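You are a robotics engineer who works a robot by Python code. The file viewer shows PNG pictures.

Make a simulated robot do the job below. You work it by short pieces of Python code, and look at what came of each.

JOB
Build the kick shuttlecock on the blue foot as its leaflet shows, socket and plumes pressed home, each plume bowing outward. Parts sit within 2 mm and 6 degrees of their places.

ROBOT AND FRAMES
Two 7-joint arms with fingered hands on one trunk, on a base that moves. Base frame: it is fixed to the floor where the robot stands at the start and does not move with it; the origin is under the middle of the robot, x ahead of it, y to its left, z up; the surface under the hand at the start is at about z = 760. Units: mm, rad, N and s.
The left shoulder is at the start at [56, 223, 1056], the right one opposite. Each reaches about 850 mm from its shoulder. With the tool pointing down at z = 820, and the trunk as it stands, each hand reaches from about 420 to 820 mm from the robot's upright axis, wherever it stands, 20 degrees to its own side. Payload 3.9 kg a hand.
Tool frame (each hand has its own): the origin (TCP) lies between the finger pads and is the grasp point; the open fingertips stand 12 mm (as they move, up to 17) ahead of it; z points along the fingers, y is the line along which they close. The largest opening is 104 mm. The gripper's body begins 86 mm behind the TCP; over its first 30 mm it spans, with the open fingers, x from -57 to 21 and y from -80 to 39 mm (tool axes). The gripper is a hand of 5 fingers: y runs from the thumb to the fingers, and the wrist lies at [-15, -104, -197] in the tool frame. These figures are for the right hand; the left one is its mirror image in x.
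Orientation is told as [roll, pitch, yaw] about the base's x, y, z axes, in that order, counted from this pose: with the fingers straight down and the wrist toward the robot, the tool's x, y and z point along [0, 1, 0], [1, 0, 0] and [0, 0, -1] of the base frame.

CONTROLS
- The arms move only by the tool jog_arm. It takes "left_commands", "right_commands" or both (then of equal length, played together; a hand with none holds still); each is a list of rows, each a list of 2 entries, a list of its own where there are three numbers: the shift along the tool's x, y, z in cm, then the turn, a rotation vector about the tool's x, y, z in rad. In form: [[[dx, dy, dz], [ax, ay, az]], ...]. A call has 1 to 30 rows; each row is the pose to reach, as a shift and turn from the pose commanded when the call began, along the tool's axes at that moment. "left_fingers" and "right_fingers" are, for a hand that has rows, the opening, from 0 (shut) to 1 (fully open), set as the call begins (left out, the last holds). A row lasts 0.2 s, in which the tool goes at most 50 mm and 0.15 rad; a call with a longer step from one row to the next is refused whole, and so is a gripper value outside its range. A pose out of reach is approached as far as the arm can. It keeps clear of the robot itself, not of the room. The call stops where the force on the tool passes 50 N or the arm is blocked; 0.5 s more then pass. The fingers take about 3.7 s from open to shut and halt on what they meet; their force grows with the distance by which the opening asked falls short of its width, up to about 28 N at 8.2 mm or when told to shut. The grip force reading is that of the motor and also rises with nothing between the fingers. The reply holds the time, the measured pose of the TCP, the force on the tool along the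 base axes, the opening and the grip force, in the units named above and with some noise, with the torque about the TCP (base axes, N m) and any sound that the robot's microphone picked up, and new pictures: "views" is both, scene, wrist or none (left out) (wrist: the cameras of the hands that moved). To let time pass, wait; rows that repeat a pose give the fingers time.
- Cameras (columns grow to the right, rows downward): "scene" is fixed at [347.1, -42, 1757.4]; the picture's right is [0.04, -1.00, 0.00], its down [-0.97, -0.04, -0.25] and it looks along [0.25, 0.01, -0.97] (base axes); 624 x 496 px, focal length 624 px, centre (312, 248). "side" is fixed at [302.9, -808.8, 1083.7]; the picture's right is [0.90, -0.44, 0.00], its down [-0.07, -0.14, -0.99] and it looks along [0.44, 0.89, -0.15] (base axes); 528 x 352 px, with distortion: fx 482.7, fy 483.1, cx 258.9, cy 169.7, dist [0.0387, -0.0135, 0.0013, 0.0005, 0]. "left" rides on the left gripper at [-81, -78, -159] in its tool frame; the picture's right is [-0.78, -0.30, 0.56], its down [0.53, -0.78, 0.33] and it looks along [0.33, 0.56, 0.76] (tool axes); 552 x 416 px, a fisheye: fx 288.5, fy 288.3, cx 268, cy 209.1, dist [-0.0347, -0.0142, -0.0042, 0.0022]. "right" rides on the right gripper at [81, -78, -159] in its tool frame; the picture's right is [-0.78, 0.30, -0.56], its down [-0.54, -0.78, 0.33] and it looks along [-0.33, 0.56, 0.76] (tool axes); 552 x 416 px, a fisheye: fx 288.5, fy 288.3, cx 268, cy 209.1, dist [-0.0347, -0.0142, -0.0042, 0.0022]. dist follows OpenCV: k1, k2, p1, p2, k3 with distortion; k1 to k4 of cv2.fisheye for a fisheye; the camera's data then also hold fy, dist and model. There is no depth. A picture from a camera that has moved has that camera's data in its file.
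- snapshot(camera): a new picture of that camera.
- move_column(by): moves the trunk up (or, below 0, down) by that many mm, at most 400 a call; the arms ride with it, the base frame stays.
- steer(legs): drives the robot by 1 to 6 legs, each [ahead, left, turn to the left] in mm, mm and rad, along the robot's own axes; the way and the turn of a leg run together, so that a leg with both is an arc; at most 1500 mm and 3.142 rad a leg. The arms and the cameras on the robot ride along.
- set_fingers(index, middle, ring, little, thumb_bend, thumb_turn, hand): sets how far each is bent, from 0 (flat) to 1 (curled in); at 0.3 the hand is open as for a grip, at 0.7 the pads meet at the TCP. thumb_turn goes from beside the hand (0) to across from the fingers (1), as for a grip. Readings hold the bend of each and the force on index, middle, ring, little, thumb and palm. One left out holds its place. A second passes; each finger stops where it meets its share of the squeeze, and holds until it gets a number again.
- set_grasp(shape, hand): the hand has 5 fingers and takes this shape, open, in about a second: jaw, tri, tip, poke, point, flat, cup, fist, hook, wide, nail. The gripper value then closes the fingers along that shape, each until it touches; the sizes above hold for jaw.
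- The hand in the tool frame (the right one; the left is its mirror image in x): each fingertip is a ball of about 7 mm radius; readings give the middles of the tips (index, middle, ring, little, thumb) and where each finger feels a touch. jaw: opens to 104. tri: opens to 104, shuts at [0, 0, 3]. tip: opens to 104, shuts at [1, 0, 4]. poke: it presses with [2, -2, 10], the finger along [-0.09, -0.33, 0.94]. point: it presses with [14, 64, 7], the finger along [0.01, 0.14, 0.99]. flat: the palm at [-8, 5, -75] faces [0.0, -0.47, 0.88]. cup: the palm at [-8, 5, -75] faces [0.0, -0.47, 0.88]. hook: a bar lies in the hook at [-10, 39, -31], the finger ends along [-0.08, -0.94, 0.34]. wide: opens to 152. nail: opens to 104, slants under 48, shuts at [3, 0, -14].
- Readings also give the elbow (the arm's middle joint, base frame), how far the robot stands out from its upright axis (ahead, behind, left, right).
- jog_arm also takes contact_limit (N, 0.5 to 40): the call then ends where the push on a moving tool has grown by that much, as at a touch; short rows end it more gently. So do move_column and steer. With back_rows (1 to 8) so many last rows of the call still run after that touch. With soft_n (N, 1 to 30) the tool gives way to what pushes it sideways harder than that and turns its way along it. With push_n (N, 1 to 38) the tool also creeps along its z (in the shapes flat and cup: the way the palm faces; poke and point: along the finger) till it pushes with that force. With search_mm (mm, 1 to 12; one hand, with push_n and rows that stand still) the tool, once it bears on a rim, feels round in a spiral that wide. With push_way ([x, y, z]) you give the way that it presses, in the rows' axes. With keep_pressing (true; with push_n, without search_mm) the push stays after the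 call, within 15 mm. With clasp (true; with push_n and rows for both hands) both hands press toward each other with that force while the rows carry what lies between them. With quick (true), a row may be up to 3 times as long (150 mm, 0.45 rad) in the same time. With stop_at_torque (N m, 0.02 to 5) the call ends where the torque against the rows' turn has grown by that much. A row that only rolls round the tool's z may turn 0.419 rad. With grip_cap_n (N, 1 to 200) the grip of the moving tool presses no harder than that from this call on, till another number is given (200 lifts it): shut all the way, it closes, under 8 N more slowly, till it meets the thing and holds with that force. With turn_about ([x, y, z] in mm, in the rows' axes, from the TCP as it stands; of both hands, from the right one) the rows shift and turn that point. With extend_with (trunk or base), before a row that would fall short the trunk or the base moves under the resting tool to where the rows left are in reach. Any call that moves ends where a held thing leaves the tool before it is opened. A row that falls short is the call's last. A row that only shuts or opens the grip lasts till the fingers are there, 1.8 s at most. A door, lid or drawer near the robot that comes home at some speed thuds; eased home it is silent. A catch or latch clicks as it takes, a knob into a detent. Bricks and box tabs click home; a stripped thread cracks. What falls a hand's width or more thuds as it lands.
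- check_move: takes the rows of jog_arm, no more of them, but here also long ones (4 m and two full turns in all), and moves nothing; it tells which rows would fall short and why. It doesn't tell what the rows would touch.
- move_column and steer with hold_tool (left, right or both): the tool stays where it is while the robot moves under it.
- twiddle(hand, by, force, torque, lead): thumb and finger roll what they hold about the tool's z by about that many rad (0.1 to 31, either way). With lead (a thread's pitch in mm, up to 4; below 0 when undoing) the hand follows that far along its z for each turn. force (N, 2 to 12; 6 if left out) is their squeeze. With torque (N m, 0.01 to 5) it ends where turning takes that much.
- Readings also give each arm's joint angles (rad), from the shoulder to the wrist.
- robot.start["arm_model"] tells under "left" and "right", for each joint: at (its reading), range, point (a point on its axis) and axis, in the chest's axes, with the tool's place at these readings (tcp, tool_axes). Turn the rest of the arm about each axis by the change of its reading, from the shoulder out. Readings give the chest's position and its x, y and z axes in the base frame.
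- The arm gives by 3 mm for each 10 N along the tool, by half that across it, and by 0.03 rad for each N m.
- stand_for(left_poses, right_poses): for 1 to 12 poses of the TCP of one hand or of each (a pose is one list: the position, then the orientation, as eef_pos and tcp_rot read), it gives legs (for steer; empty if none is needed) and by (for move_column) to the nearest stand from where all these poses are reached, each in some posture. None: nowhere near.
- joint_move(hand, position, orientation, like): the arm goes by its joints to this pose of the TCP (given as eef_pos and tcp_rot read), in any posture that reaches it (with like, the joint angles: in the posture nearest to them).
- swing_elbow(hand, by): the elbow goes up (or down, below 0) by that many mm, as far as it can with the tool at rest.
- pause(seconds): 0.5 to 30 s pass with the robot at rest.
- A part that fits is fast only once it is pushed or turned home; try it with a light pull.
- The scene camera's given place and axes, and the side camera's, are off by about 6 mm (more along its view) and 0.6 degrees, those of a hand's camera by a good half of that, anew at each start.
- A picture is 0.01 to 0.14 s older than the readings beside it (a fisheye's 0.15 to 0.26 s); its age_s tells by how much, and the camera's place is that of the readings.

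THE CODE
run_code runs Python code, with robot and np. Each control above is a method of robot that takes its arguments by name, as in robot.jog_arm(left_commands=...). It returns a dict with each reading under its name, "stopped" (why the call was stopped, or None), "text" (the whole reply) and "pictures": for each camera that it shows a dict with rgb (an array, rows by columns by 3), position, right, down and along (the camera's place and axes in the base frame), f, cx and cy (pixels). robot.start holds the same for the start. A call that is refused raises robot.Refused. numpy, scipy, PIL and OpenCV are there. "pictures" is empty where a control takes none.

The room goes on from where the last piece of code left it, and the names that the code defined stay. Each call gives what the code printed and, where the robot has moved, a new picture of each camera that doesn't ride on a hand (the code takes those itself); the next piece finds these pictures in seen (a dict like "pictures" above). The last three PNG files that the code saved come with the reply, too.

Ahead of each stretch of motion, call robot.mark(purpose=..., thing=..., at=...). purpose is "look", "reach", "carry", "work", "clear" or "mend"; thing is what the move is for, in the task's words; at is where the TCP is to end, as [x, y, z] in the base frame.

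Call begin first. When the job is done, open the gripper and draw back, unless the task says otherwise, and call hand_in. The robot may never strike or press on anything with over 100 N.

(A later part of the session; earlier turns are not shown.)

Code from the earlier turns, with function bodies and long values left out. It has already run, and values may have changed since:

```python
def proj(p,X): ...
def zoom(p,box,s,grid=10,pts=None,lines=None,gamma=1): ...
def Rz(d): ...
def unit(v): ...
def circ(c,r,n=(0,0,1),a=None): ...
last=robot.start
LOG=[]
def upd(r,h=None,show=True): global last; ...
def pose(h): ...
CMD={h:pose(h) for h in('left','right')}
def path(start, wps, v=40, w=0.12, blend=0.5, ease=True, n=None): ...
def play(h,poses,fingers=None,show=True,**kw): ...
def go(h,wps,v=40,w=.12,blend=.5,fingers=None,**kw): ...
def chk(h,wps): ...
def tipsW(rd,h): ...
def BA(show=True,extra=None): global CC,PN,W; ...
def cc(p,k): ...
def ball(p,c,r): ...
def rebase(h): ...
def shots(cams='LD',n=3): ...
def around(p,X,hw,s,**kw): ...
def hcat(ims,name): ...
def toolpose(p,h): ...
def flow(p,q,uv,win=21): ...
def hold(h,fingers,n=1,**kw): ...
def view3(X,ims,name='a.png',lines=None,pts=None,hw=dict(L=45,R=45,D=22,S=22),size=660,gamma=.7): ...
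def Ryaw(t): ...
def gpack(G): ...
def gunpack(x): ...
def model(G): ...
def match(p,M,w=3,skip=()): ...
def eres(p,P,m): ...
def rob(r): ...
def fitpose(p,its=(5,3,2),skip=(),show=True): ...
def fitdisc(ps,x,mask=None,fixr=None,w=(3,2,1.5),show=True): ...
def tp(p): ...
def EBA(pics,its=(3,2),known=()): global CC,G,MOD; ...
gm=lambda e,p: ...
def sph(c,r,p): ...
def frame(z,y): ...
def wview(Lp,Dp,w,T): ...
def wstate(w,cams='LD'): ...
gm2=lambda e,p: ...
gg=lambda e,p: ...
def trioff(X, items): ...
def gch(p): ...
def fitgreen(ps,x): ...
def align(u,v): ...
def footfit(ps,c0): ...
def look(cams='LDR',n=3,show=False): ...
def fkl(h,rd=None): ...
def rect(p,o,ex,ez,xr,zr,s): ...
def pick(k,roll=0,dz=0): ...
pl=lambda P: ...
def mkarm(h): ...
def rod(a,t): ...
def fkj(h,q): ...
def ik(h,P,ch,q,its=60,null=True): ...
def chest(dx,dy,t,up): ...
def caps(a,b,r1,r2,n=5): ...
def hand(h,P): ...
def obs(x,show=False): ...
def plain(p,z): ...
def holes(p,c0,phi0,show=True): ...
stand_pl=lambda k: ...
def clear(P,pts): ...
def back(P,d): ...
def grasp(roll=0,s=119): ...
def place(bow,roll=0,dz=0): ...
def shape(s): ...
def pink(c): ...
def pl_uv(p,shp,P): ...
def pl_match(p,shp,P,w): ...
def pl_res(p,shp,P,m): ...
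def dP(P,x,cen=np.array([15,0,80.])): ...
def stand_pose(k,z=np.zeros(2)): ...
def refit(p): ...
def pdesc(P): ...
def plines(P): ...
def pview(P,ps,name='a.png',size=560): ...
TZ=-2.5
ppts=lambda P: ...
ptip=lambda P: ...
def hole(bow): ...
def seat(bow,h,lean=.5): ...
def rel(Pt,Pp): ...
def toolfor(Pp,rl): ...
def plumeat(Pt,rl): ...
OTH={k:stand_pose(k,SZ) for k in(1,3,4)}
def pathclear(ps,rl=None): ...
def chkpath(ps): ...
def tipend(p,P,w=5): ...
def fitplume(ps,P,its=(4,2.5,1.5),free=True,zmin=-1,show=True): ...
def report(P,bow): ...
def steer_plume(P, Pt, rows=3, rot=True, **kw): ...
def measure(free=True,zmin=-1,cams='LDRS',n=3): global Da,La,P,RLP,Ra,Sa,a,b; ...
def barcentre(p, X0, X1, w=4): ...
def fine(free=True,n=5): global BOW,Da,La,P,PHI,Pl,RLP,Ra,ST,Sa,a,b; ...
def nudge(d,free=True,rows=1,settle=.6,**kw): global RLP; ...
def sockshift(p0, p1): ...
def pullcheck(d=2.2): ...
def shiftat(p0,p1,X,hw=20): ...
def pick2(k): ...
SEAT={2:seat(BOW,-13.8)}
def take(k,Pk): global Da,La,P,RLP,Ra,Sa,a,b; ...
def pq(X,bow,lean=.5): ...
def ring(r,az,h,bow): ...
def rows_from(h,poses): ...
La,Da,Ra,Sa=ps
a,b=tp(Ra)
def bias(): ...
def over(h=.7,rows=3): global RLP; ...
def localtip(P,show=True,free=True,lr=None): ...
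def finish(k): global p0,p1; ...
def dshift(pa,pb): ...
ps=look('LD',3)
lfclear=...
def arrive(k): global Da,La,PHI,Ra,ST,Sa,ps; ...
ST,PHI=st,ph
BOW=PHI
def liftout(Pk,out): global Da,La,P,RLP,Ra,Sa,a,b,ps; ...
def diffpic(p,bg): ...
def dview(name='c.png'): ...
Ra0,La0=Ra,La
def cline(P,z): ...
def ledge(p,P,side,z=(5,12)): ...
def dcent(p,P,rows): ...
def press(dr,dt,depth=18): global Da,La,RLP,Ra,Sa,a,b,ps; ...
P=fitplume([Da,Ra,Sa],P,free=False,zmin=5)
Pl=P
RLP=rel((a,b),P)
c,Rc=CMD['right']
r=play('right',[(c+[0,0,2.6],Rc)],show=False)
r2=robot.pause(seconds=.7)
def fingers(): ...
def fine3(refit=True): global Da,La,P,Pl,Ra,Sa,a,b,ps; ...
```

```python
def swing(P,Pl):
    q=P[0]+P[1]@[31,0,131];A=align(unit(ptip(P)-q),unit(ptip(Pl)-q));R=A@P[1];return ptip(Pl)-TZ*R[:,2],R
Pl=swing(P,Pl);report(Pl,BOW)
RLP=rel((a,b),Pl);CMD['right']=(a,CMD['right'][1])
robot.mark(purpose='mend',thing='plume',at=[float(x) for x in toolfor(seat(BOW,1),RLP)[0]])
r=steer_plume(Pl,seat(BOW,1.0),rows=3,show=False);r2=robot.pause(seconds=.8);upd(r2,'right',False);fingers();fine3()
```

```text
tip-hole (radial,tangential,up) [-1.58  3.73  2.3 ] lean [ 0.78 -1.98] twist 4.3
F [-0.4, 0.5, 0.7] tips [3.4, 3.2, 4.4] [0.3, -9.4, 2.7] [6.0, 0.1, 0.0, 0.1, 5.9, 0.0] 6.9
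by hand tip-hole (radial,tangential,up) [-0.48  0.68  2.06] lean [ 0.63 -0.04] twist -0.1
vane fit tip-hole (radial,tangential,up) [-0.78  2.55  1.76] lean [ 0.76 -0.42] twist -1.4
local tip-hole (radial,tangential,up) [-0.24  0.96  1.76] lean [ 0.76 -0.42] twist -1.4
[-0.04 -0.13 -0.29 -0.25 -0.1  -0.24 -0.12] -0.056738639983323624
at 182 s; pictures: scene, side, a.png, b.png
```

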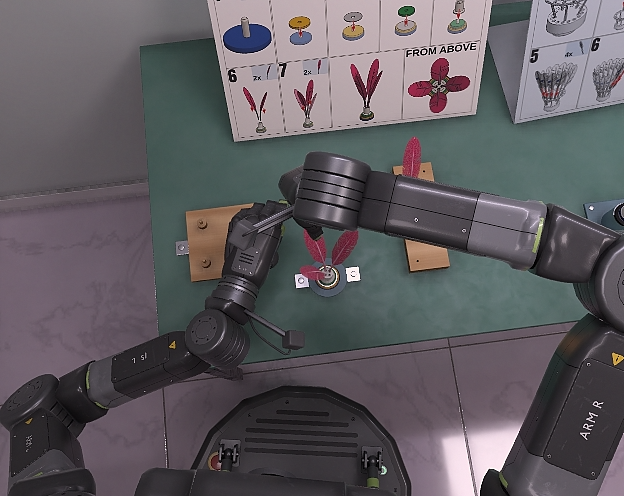

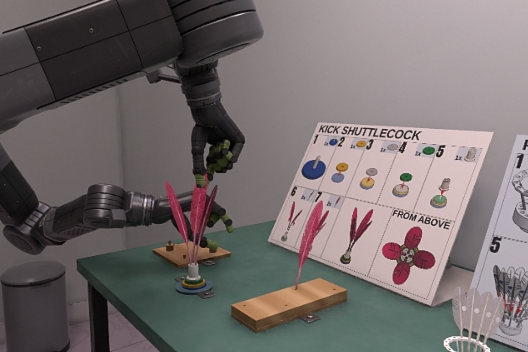

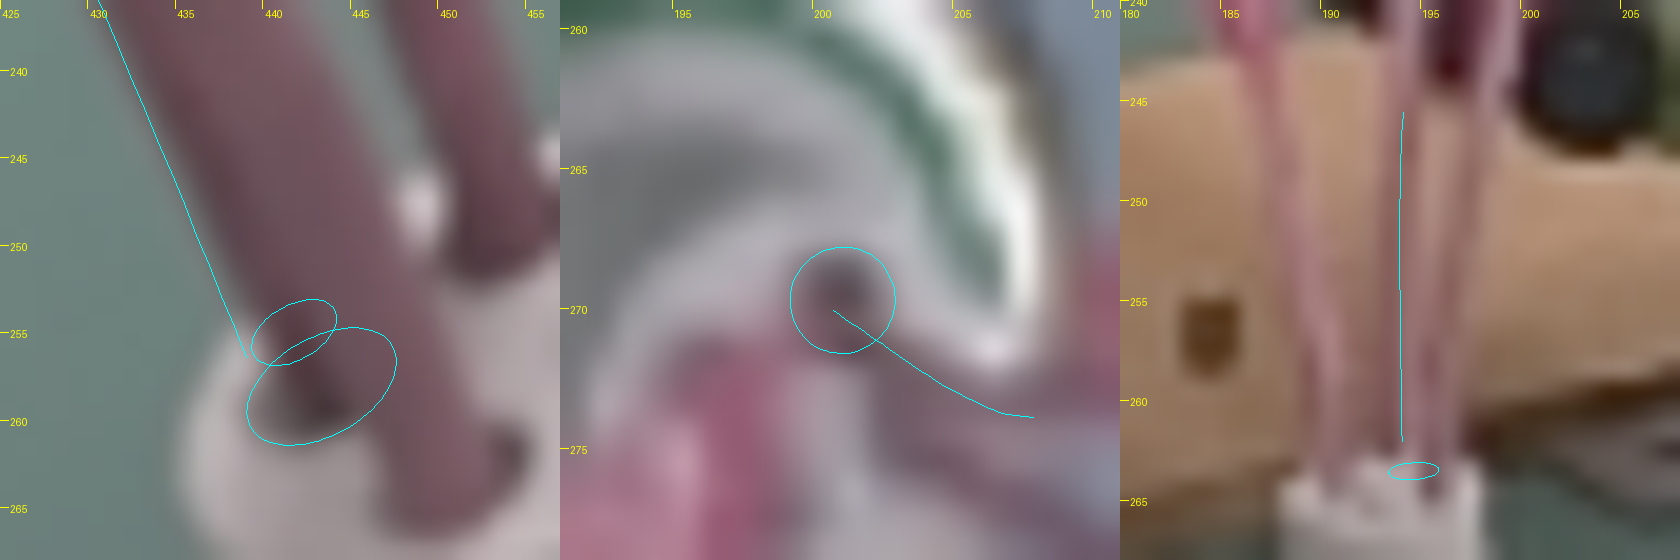

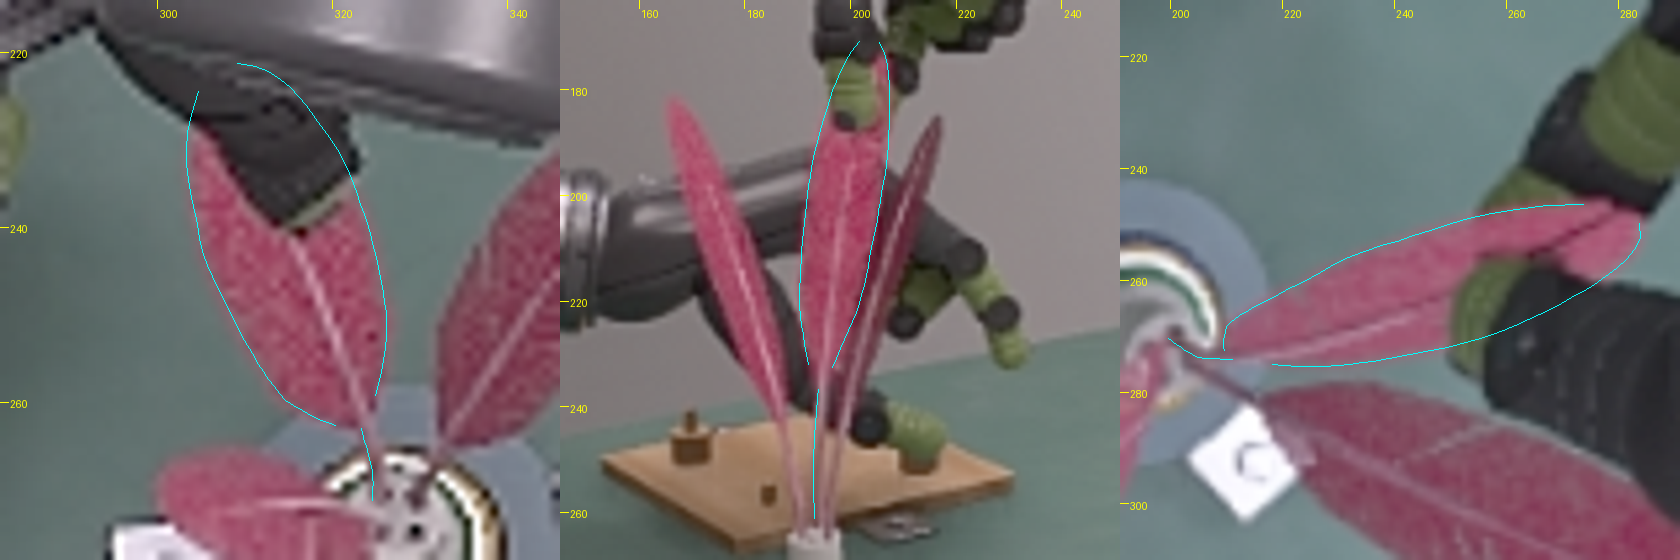

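```python
Pl=swing(P,Pl);RLP=rel((a,b),Pl);c,Rc=CMD['right']
r=play('right',[(c+Rz(BOW)@[.35,-.85,-1.1],Rc)],show=False);r2=robot.pause(seconds=.6);upd(r2,'right',False);fingers();fine3()
```

```text
F [-0.3, 0.7, -0.4] tips [3.4, 3.2, 4.4] [0.3, -9.4, 2.7] [6.0, 0.1, 0.0, 0.0, 6.0, 0.0] 7.6
by hand tip-hole (radial,tangential,up) [0.72 0.48 0.42] lean [0.55 0.21] twist -1.3
vane fit tip-hole (radial,tangential,up) [0.11 2.16 0.65] lean [ 0.82 -0.46] twist -1.4
local tip-hole (radial,tangential,up) [0.62 0.52 0.65] lean [ 0.82 -0.46] twist -1.4
[ 0.2  -0.19 -0.24 -0.32 -0.2  -0.23 -0.21] -0.04717498167027978
at 183 s; pictures: scene, side, a.png, b.png
```

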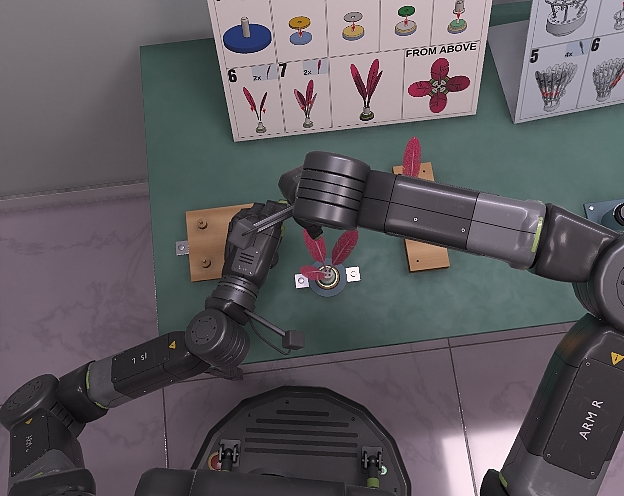

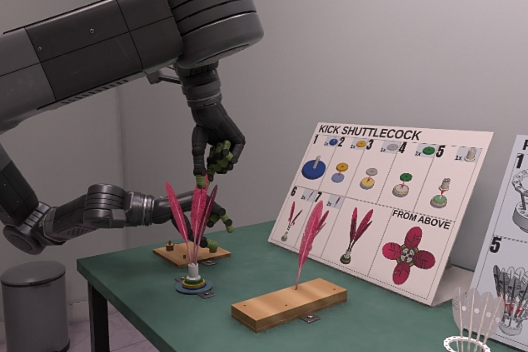

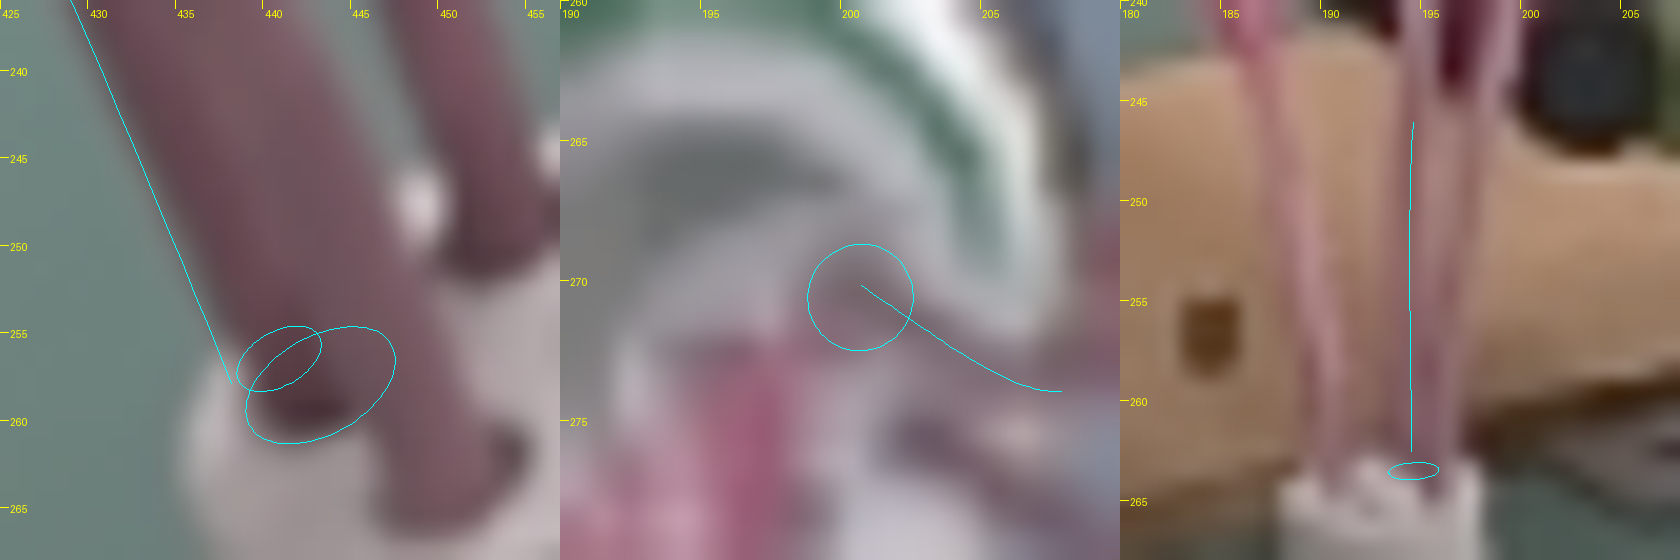

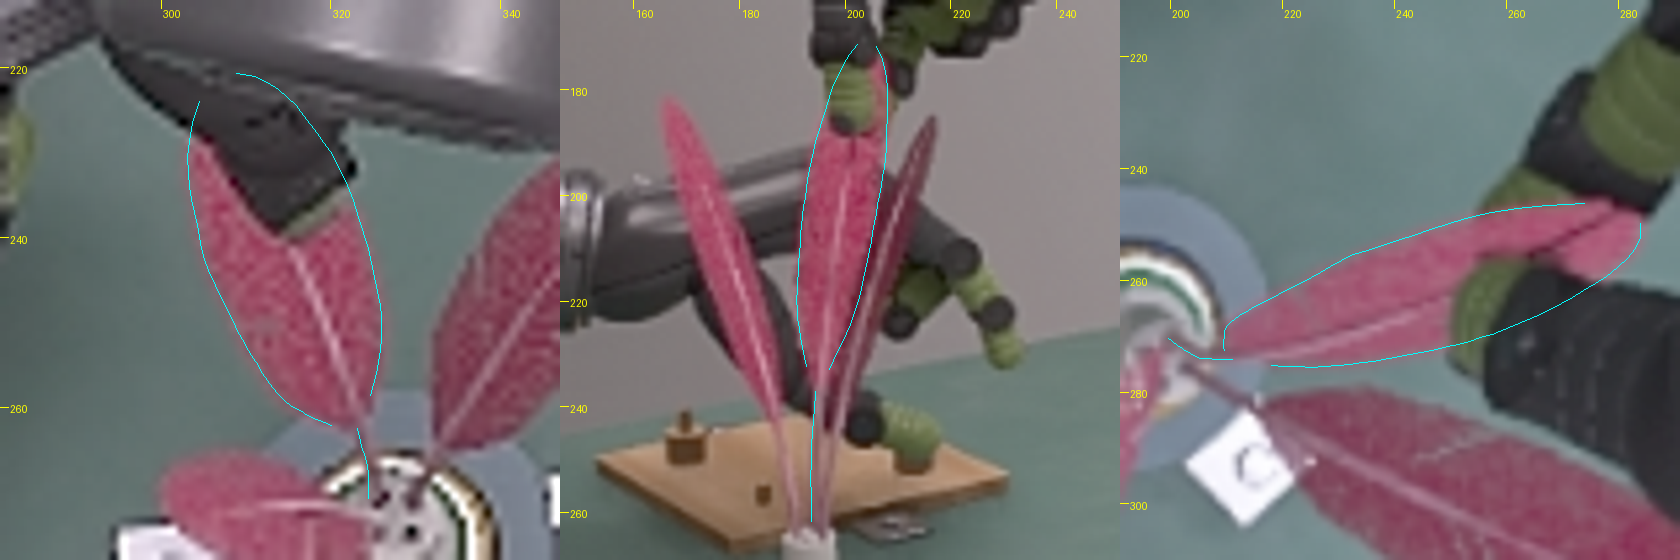

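```python
Pl=swing(P,Pl);RLP=rel((a,b),Pl);c,Rc=CMD['right']
r=play('right',[(c+Rz(BOW)@[-.5,-.5,0],Rc)],show=False);r2=robot.pause(seconds=.6);upd(r2,'right',False);fingers();fine3()
e=(ptip(Pl)-hole(BOW))@Rz(BOW)-[.12,.05,0]
if np.hypot(*e[:2])<.35:
    Pl=swing(P,Pl);r=press(-e[0]/2,-e[1]/2,17);fingers()
```

```text
F [-0.8, -0.4, 0.2] tips [3.4, 3.2, 4.4] [0.3, -9.4, 2.7] [6.0, 0.0, 0.0, 0.1, 6.0, 0.1] 6.9
by hand tip-hole (radial,tangential,up) [ 0.1  -0.01  0.56] lean [0.6  0.21] twist -1.2
vane fit tip-hole (radial,tangential,up) [-0.45  1.66  0.36] lean [ 0.82 -0.5 ] twist -1.5
local tip-hole (radial,tangential,up) [ 0.11 -0.    0.36] lean [ 0.82 -0.5 ] twist -1.5
[ 0.12 -0.12 -0.34 -0.34 -0.16 -0.23 -0.12] -0.05366267341316089
stopped in row 16 (right hand): the force on the tool changed by as much as was asked; the commanded pose now lies on the row's line, as far along as the tool got F [0.2, 0.6, 2.3] heard snap [6.3, 0.1, 0.0, 0.0, 6.5, 0.1]
tip-hole (radial,tangential,up) [  0.5    0.34 -12.81] lean [0.61 0.16] twist -1.3
F [0.2, 0.6, 2.3] tips [3.4, 3.2, 4.4] [1.1, -7.8, 3.8] [6.3, 0.1, 0.0, 0.0, 6.5, 0.1] 6.9
at 188 s; pictures: scene, side, a.png, b.png
```

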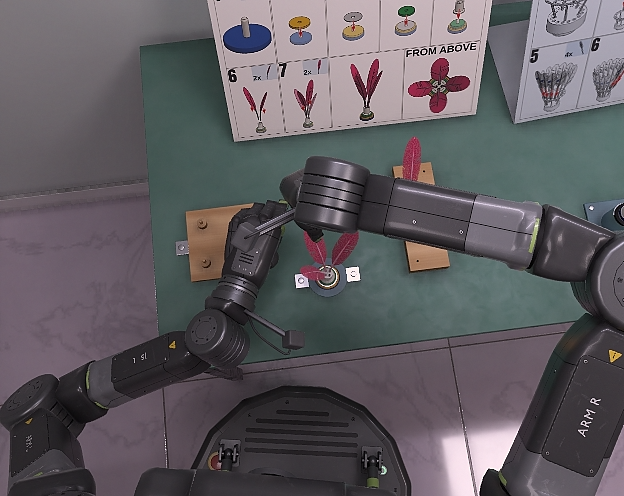

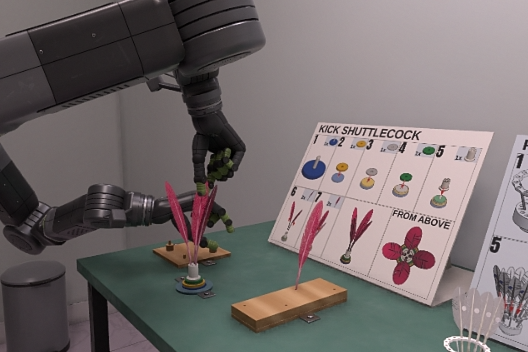

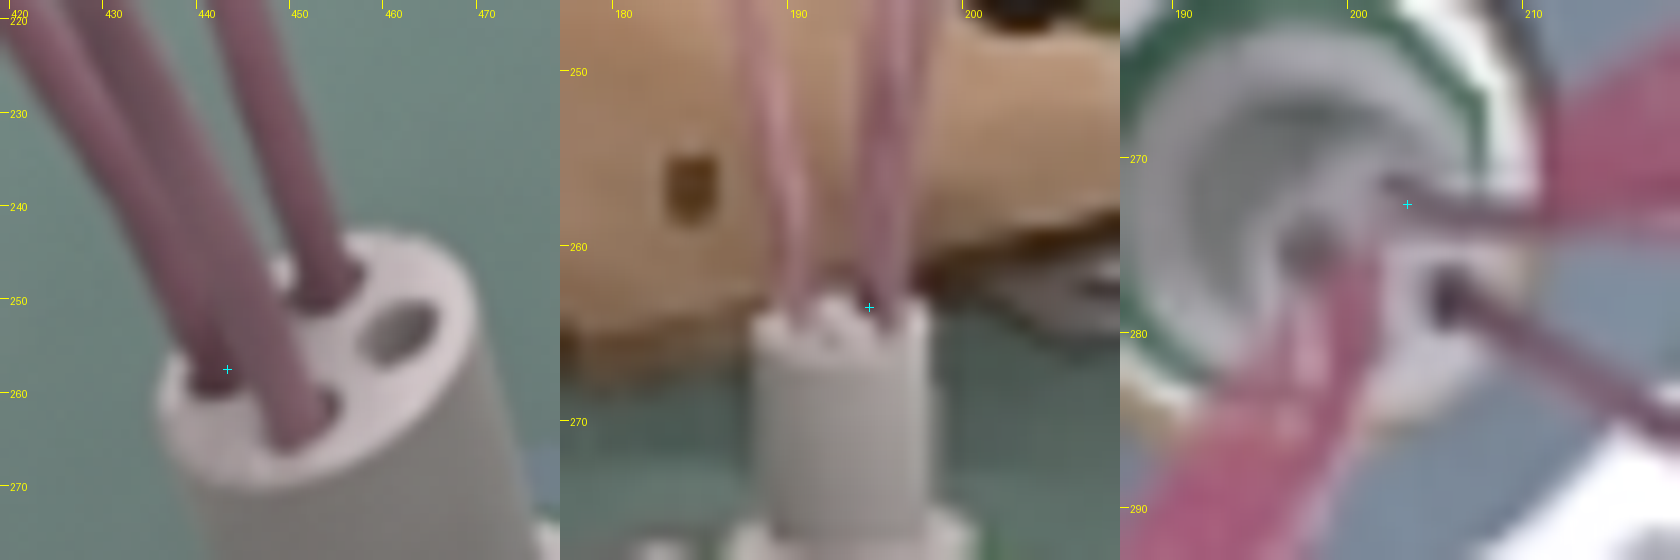

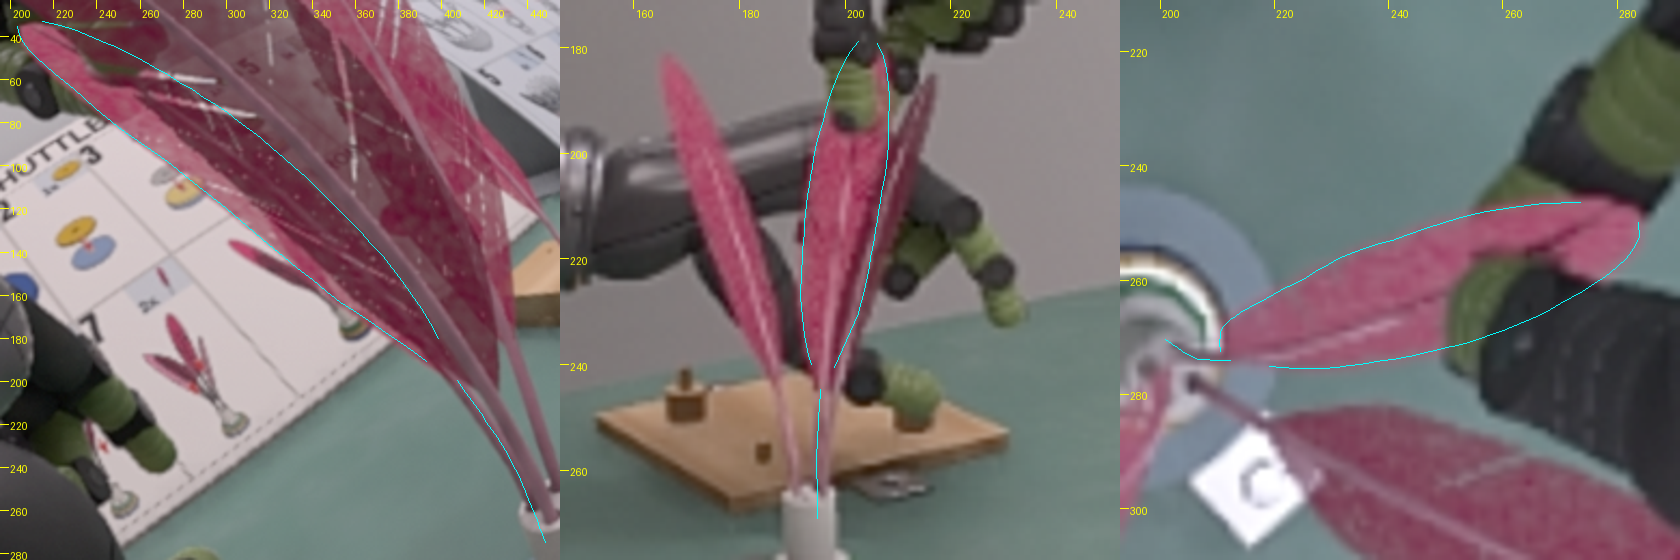

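```python
def finish(k,d=2.8):
    CMD['right']=(a,b);c,Rc=CMD['right']
    robot.mark(purpose='work',thing='plume',at=[float(x) for x in c+[0,0,d]])
    r=play('right',[(c+[0,0,d/2],Rc)]+[(c+[0,0,d],Rc)]*3,show=False)
    q=look('LD',4);s=dshift(Da,q[1]);print('pull: F',r['right_ft_force'],'heard',r.get('heard'),'foot (up, right)',s,sockshift(La,q[0]))
    hcat([around(p['fit'],ST+[0,0,50],56,7,grid=10,gamma=.7) for p in (Da,q[1])],'a.png')
    if s[0]>.7:
        r=play('right',[(c+[0,0,1.5],Rc),(c+[0,0,.3],Rc)],show=False,contact_limit=3);print(r['stopped'],r['right_ft_force'])
        robot.mark(purpose='clear',thing='plume',at=[float(x) for x in back(CMD['right'],58)[0]])
        r=hold('right',.18,1,show=False);print(r['right_grip_width'],r['right_ft_force'],r['clock'],r.get('heard'),r['stopped'])
        print('foot now',dshift(Da,look('D',4)[0]))
        SEAT[k]=OTH[k]=seat(BOW,-13.8);return True
    return False
ok=finish(4)
if ok:
    c,Rc=CMD['right']
    pp=path((c,Rc),[back((c,Rc),58),back(pick2(3),84),back(pick2(3),36)],[24,40,24],.13,.5)
    sv=CMD['right'];CMD['right']=pp[2];pathclear(pp[3:-2]);CMD['right']=sv
    ok=chkpath(pp);print(len(pp),lfclear(pp))
```

```text
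pull: F [-0.1, -0.3, -0.3] heard None foot (up, right) (np.float32(1.4130301), np.float32(0.8776592)) (np.float64(1.6678544187299003), np.float64(1.048975786230423))
None [0.3, 1.4, 1.4]
20.1 [0.2, -0.7, 0.1] 190.8 None None
foot now (np.float32(0.19339658), np.float32(1.1906222))
rows 7 min hand-plumes, hand-left, plume-plumes, plume-left, lowest [18.81 72.82] at [0 0]
every row is in reach
12 123.68923808697286
at 191 s; pictures: scene, side, a.png
```

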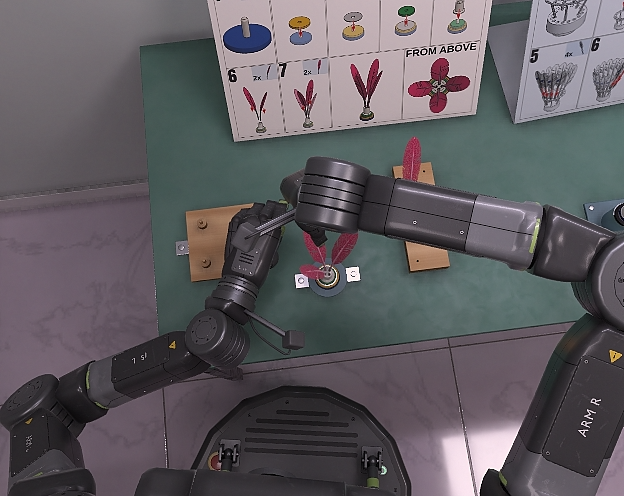

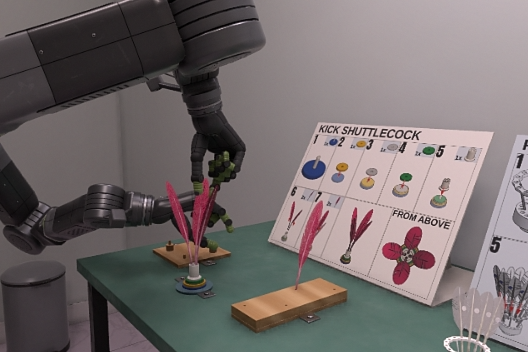

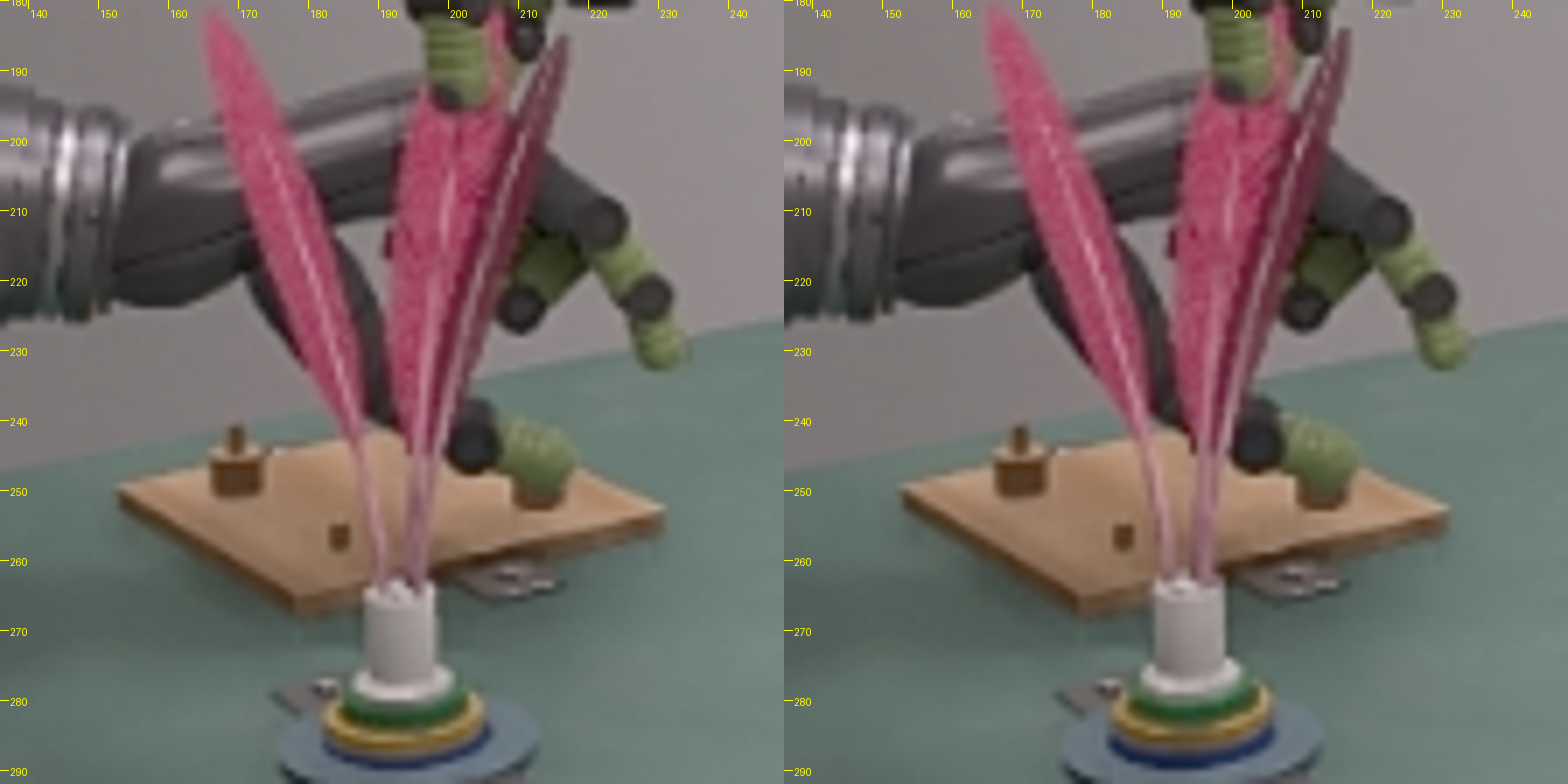

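```python
P3=arrive(3)
st,ph=ST+[1.2,.3,0],PHI
for i in range(2):st,ph=holes(La['fit'],st,ph)
hcat([around(La['fit'],ST,28,14,grid=5,gamma=.7,lines=[proj(La['fit'],circ(st+Rz(ph+90*k)@[4.6,0,0],2.15)) for k in range(4)]),around(Sa['fit'],ST+[0,0,30],56,7,grid=10,gamma=.7)],'a.png')
```

```text
None None [2.016, 0.421, -1.796, 1.131, -1.452, 1.475, -2.436]
[ 741.91 -166.88  930.51] [ 742.47 -165.75  930.2 ] [ 742.6 -167.5  931.8] [-0.06  0.45 -0.05] [-0.06  0.45 -0.04]
plume fit [('L', 15, 29, 0.3), ('D', 15, 62, 0.4), ('R', 0, 51, 0.4), ('S', 15, 64, 0.2)] [-0.73  0.49  0.91] [-0.68 -0.65 -0.75]
holes [554.33 -46.78] 42.24582804078032 [4.66 2.17] 64 0.7535671723368634
holes [554.33 -46.78] 42.16999044139431 [4.66 2.18] 64 0.7274495418495199
at 194 s; pictures: scene, side, b.png, a.png
```

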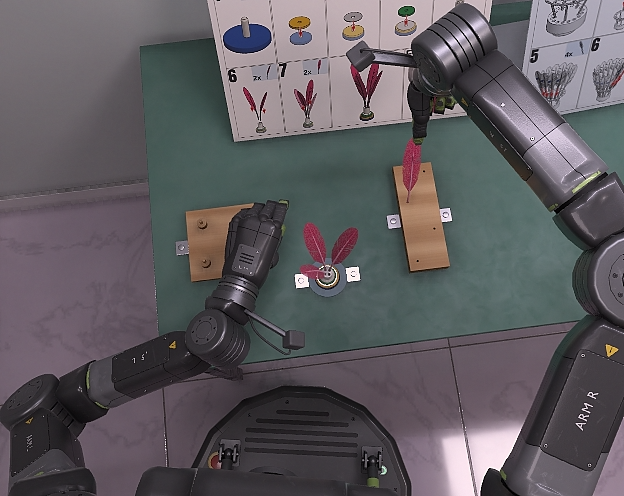

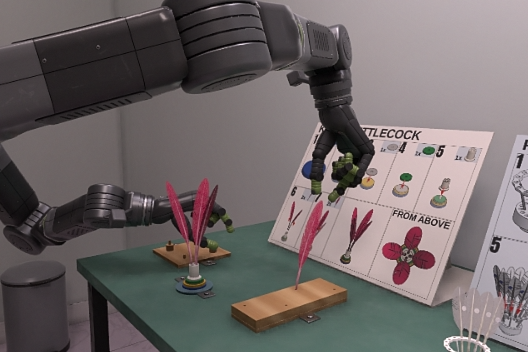

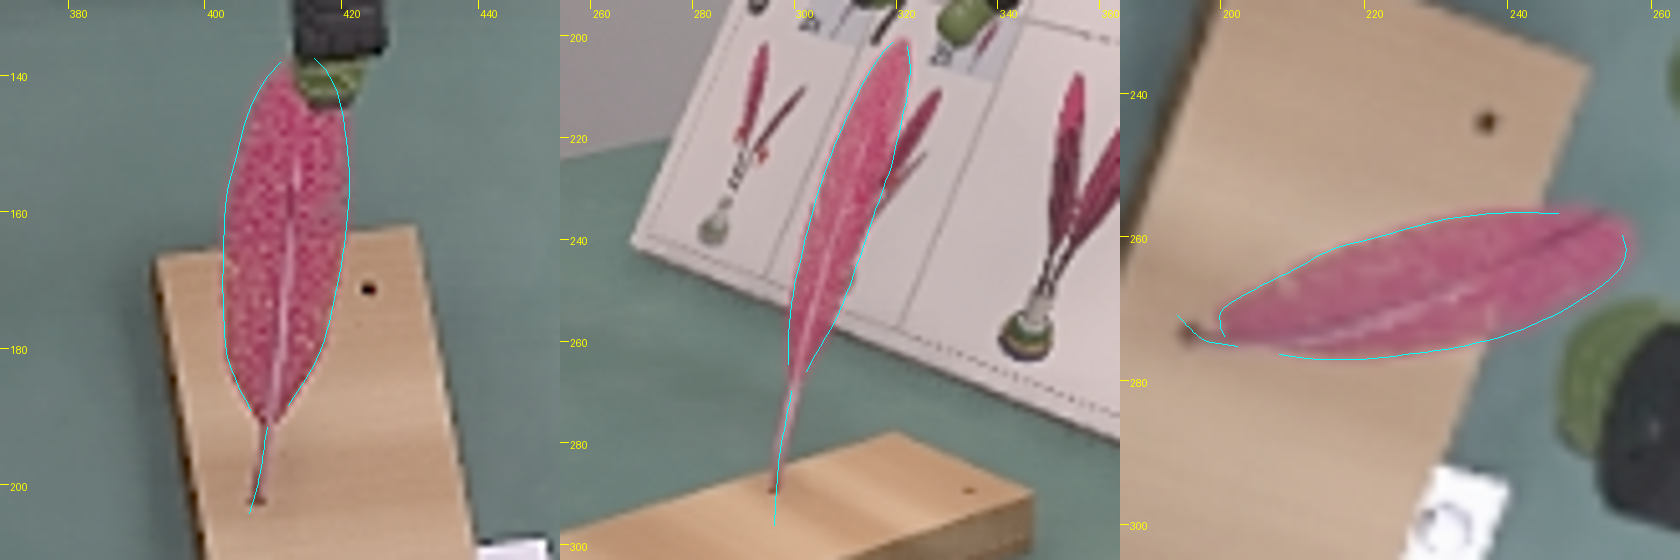

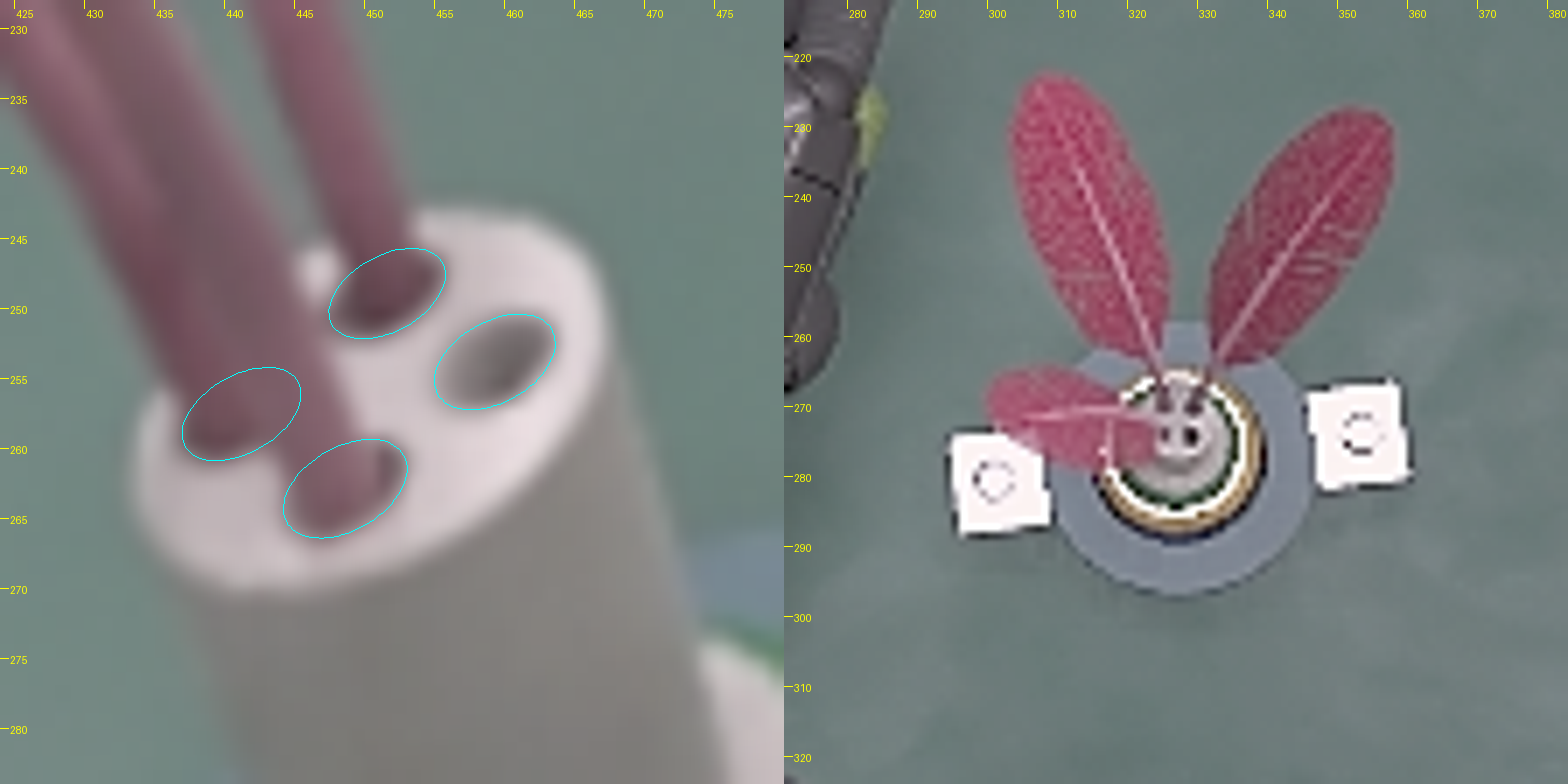

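```python
ST,PHI=st,ph;BOW=PHI-180
for k,bw in ((2,PHI-90),(1,PHI+90),(4,PHI)):
    Q=fitplume([Da,Sa],seat(bw,-13.8),free=False,zmin=17,show=False);report(Q,bw);SEAT[k]=OTH[k]=seat(bw,-13.8)
OTH.pop(3,None)
r=take(3,P3)
if not r['stopped'] and r['right_finger forces'][0]>4:
    liftout(P3,[-4,2,48]);fingers()
    CMD['right']=(a,CMD['right'][1])
    wps=[ring(88,-72,12,-55),ring(52,-118,9,-112),ring(28,BOW,6,BOW),ring(11,BOW,4.5,BOW)]
    pp=path(CMD['right'],wps,[35,35,25,12],.14,.5);pathclear(pp,RLP);ok=chkpath(pp+[toolfor(seat(BOW,-15),RLP)])
    sv=CMD['right'];CMD['right']=pp[-1];pathclear([toolfor(seat(BOW,-15),RLP)],RLP);CMD['right']=sv
```

```text
tip-hole (radial,tangential,up) [ -1.18  -0.87 -12.49] lean [1.44 1.14] twist -5.9
tip-hole (radial,tangential,up) [  0.83   0.78 -13.55] lean [0.43 0.5 ] twist -0.1
tip-hole (radial,tangential,up) [  1.58  -0.42 -17.5 ] lean [ 0.21 -0.52] twist 3.3
None [-0.3, -0.2, -0.1] [0.1, 0.1, 0.1, 0.0, 0.1, 0.0]
None 197.6 [0.0, 0.5, -1.0] [6.0, 0.0, 0.0, 0.0, 5.9, 0.0] [[2.2, 4.6, 3.8], [-8.6, -2.7, -57.1], [-25.4, -5.9, -65.2], [-36.6, -6.5, -68.8], [0.8, -6.1, 2.1]] [[1.0, 1.2, 4.1], None, None, None, [0.6, -0.9, 2.7]]
None [-0.6, -0.6, -0.6] [6.0, 0.0, 0.0, 0.0, 6.0, 0.0] None
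[ 721.07 -164.73  946.03] [ 721.35 -164.3   947.04]
plume fit [('D', 18, 62, 0.4), ('R', 13, 50, 0.4), ('S', 21, 56, 0.3)] [-3.35  0.32  3.11] [-0.32  3.17 -1.89]
plume fit [('D', 17, 62, 0.5), ('R', 14, 50, 0.3), ('S', 21, 56, 0.4)] [0.04 0.02 0.12] [-0.01  0.01 -0.01]
[ -2.83  10.28 136.55] [ -2.21  19.09 137.33] [-1.02  4.21 -2.65]
F [-0.6, -0.6, -0.6] tips [2.2, 4.6, 3.8] [0.8, -6.1, 2.1] [6.0, 0.0, 0.0, 0.0, 6.0, 0.0] 7.1
rows 22 min hand-plumes, hand-left, plume-plumes, plume-left, lowest [ 40.39  80.73  12.    64.26 806.05] at [21 21 21 19 21]
every row is in reach
rows 1 min hand-plumes, hand-left, plume-plumes, plume-left, lowest [ 30.25  66.24   6.57  64.78 786.55] at [0 0 0 0 0]
at 199 s; pictures: scene, side, b.png
```

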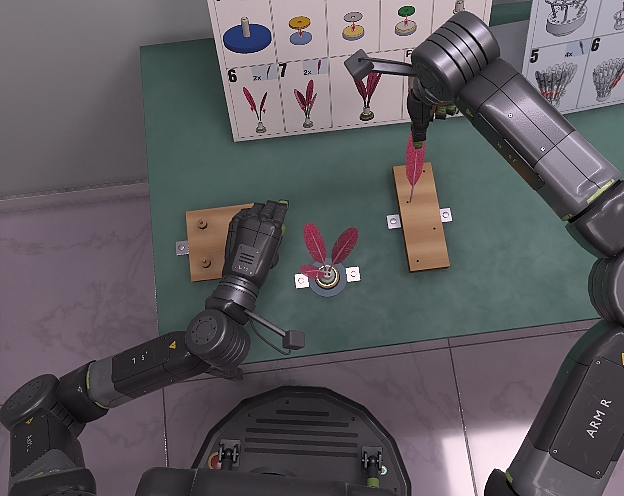

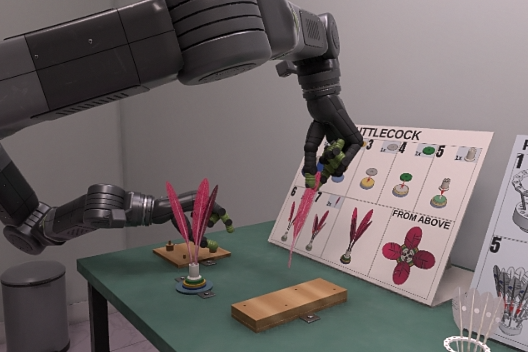

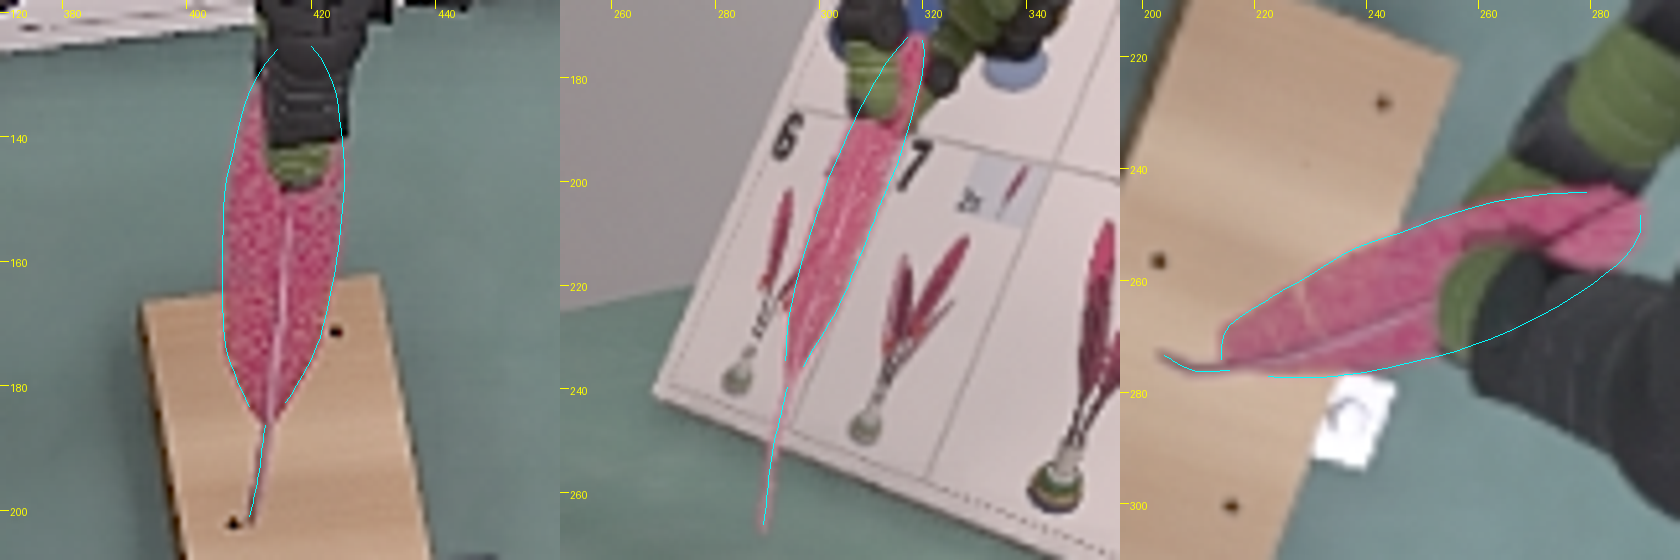

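```python
BG=look('LD',8)
wps=[ring(88,-72,12,-55),ring(52,-116,9,-112),ring(28,BOW+6,6,BOW),ring(11,BOW+18,4.5,BOW)]
pp=path(CMD['right'],wps,[35,35,25,12],.14,.5);pathclear(pp,RLP);ok=chkpath(pp)
if ok:
    r=play('right',pp,show=False);print(r['stopped'],r.get('heard'),r['right_joint angles'])
    r2=robot.pause(seconds=.5);upd(r2,'right',False);fingers()
    measure()
```

```text
rows 22 min hand-plumes, hand-left, plume-plumes, plume-left, lowest [ 37.52  83.73   9.65  67.33 806.05] at [21 21 21 19 21]
every row is in reach
None None [2.321, 0.353, -1.946, 1.838, -0.834, 1.557, 0.689]
F [0.3, -0.1, 0.4] tips [2.2, 4.6, 3.8] [-0.5, -7.5, 2.4] [5.7, 0.0, 0.1, 0.0, 5.7, 0.0] 7.2
by hand: tip-hole (radial,tangential,up) [5.61 1.98 4.69] lean [0.27 0.03] twist 0.2
plume fit [('L', 20, 1, 1.1), ('D', 0, 11, 1.3), ('R', 8, 51, 0.2), ('S', 0, 0, None)] [0.85 0.19 0.14] [ 0.37  0.91 -0.1 ]
tip-hole (radial,tangential,up) [3.55 2.96 5.08] lean [ 1.17 -0.33] twist 0.1
at 204 s; pictures: scene, side, a.png, b.png
```

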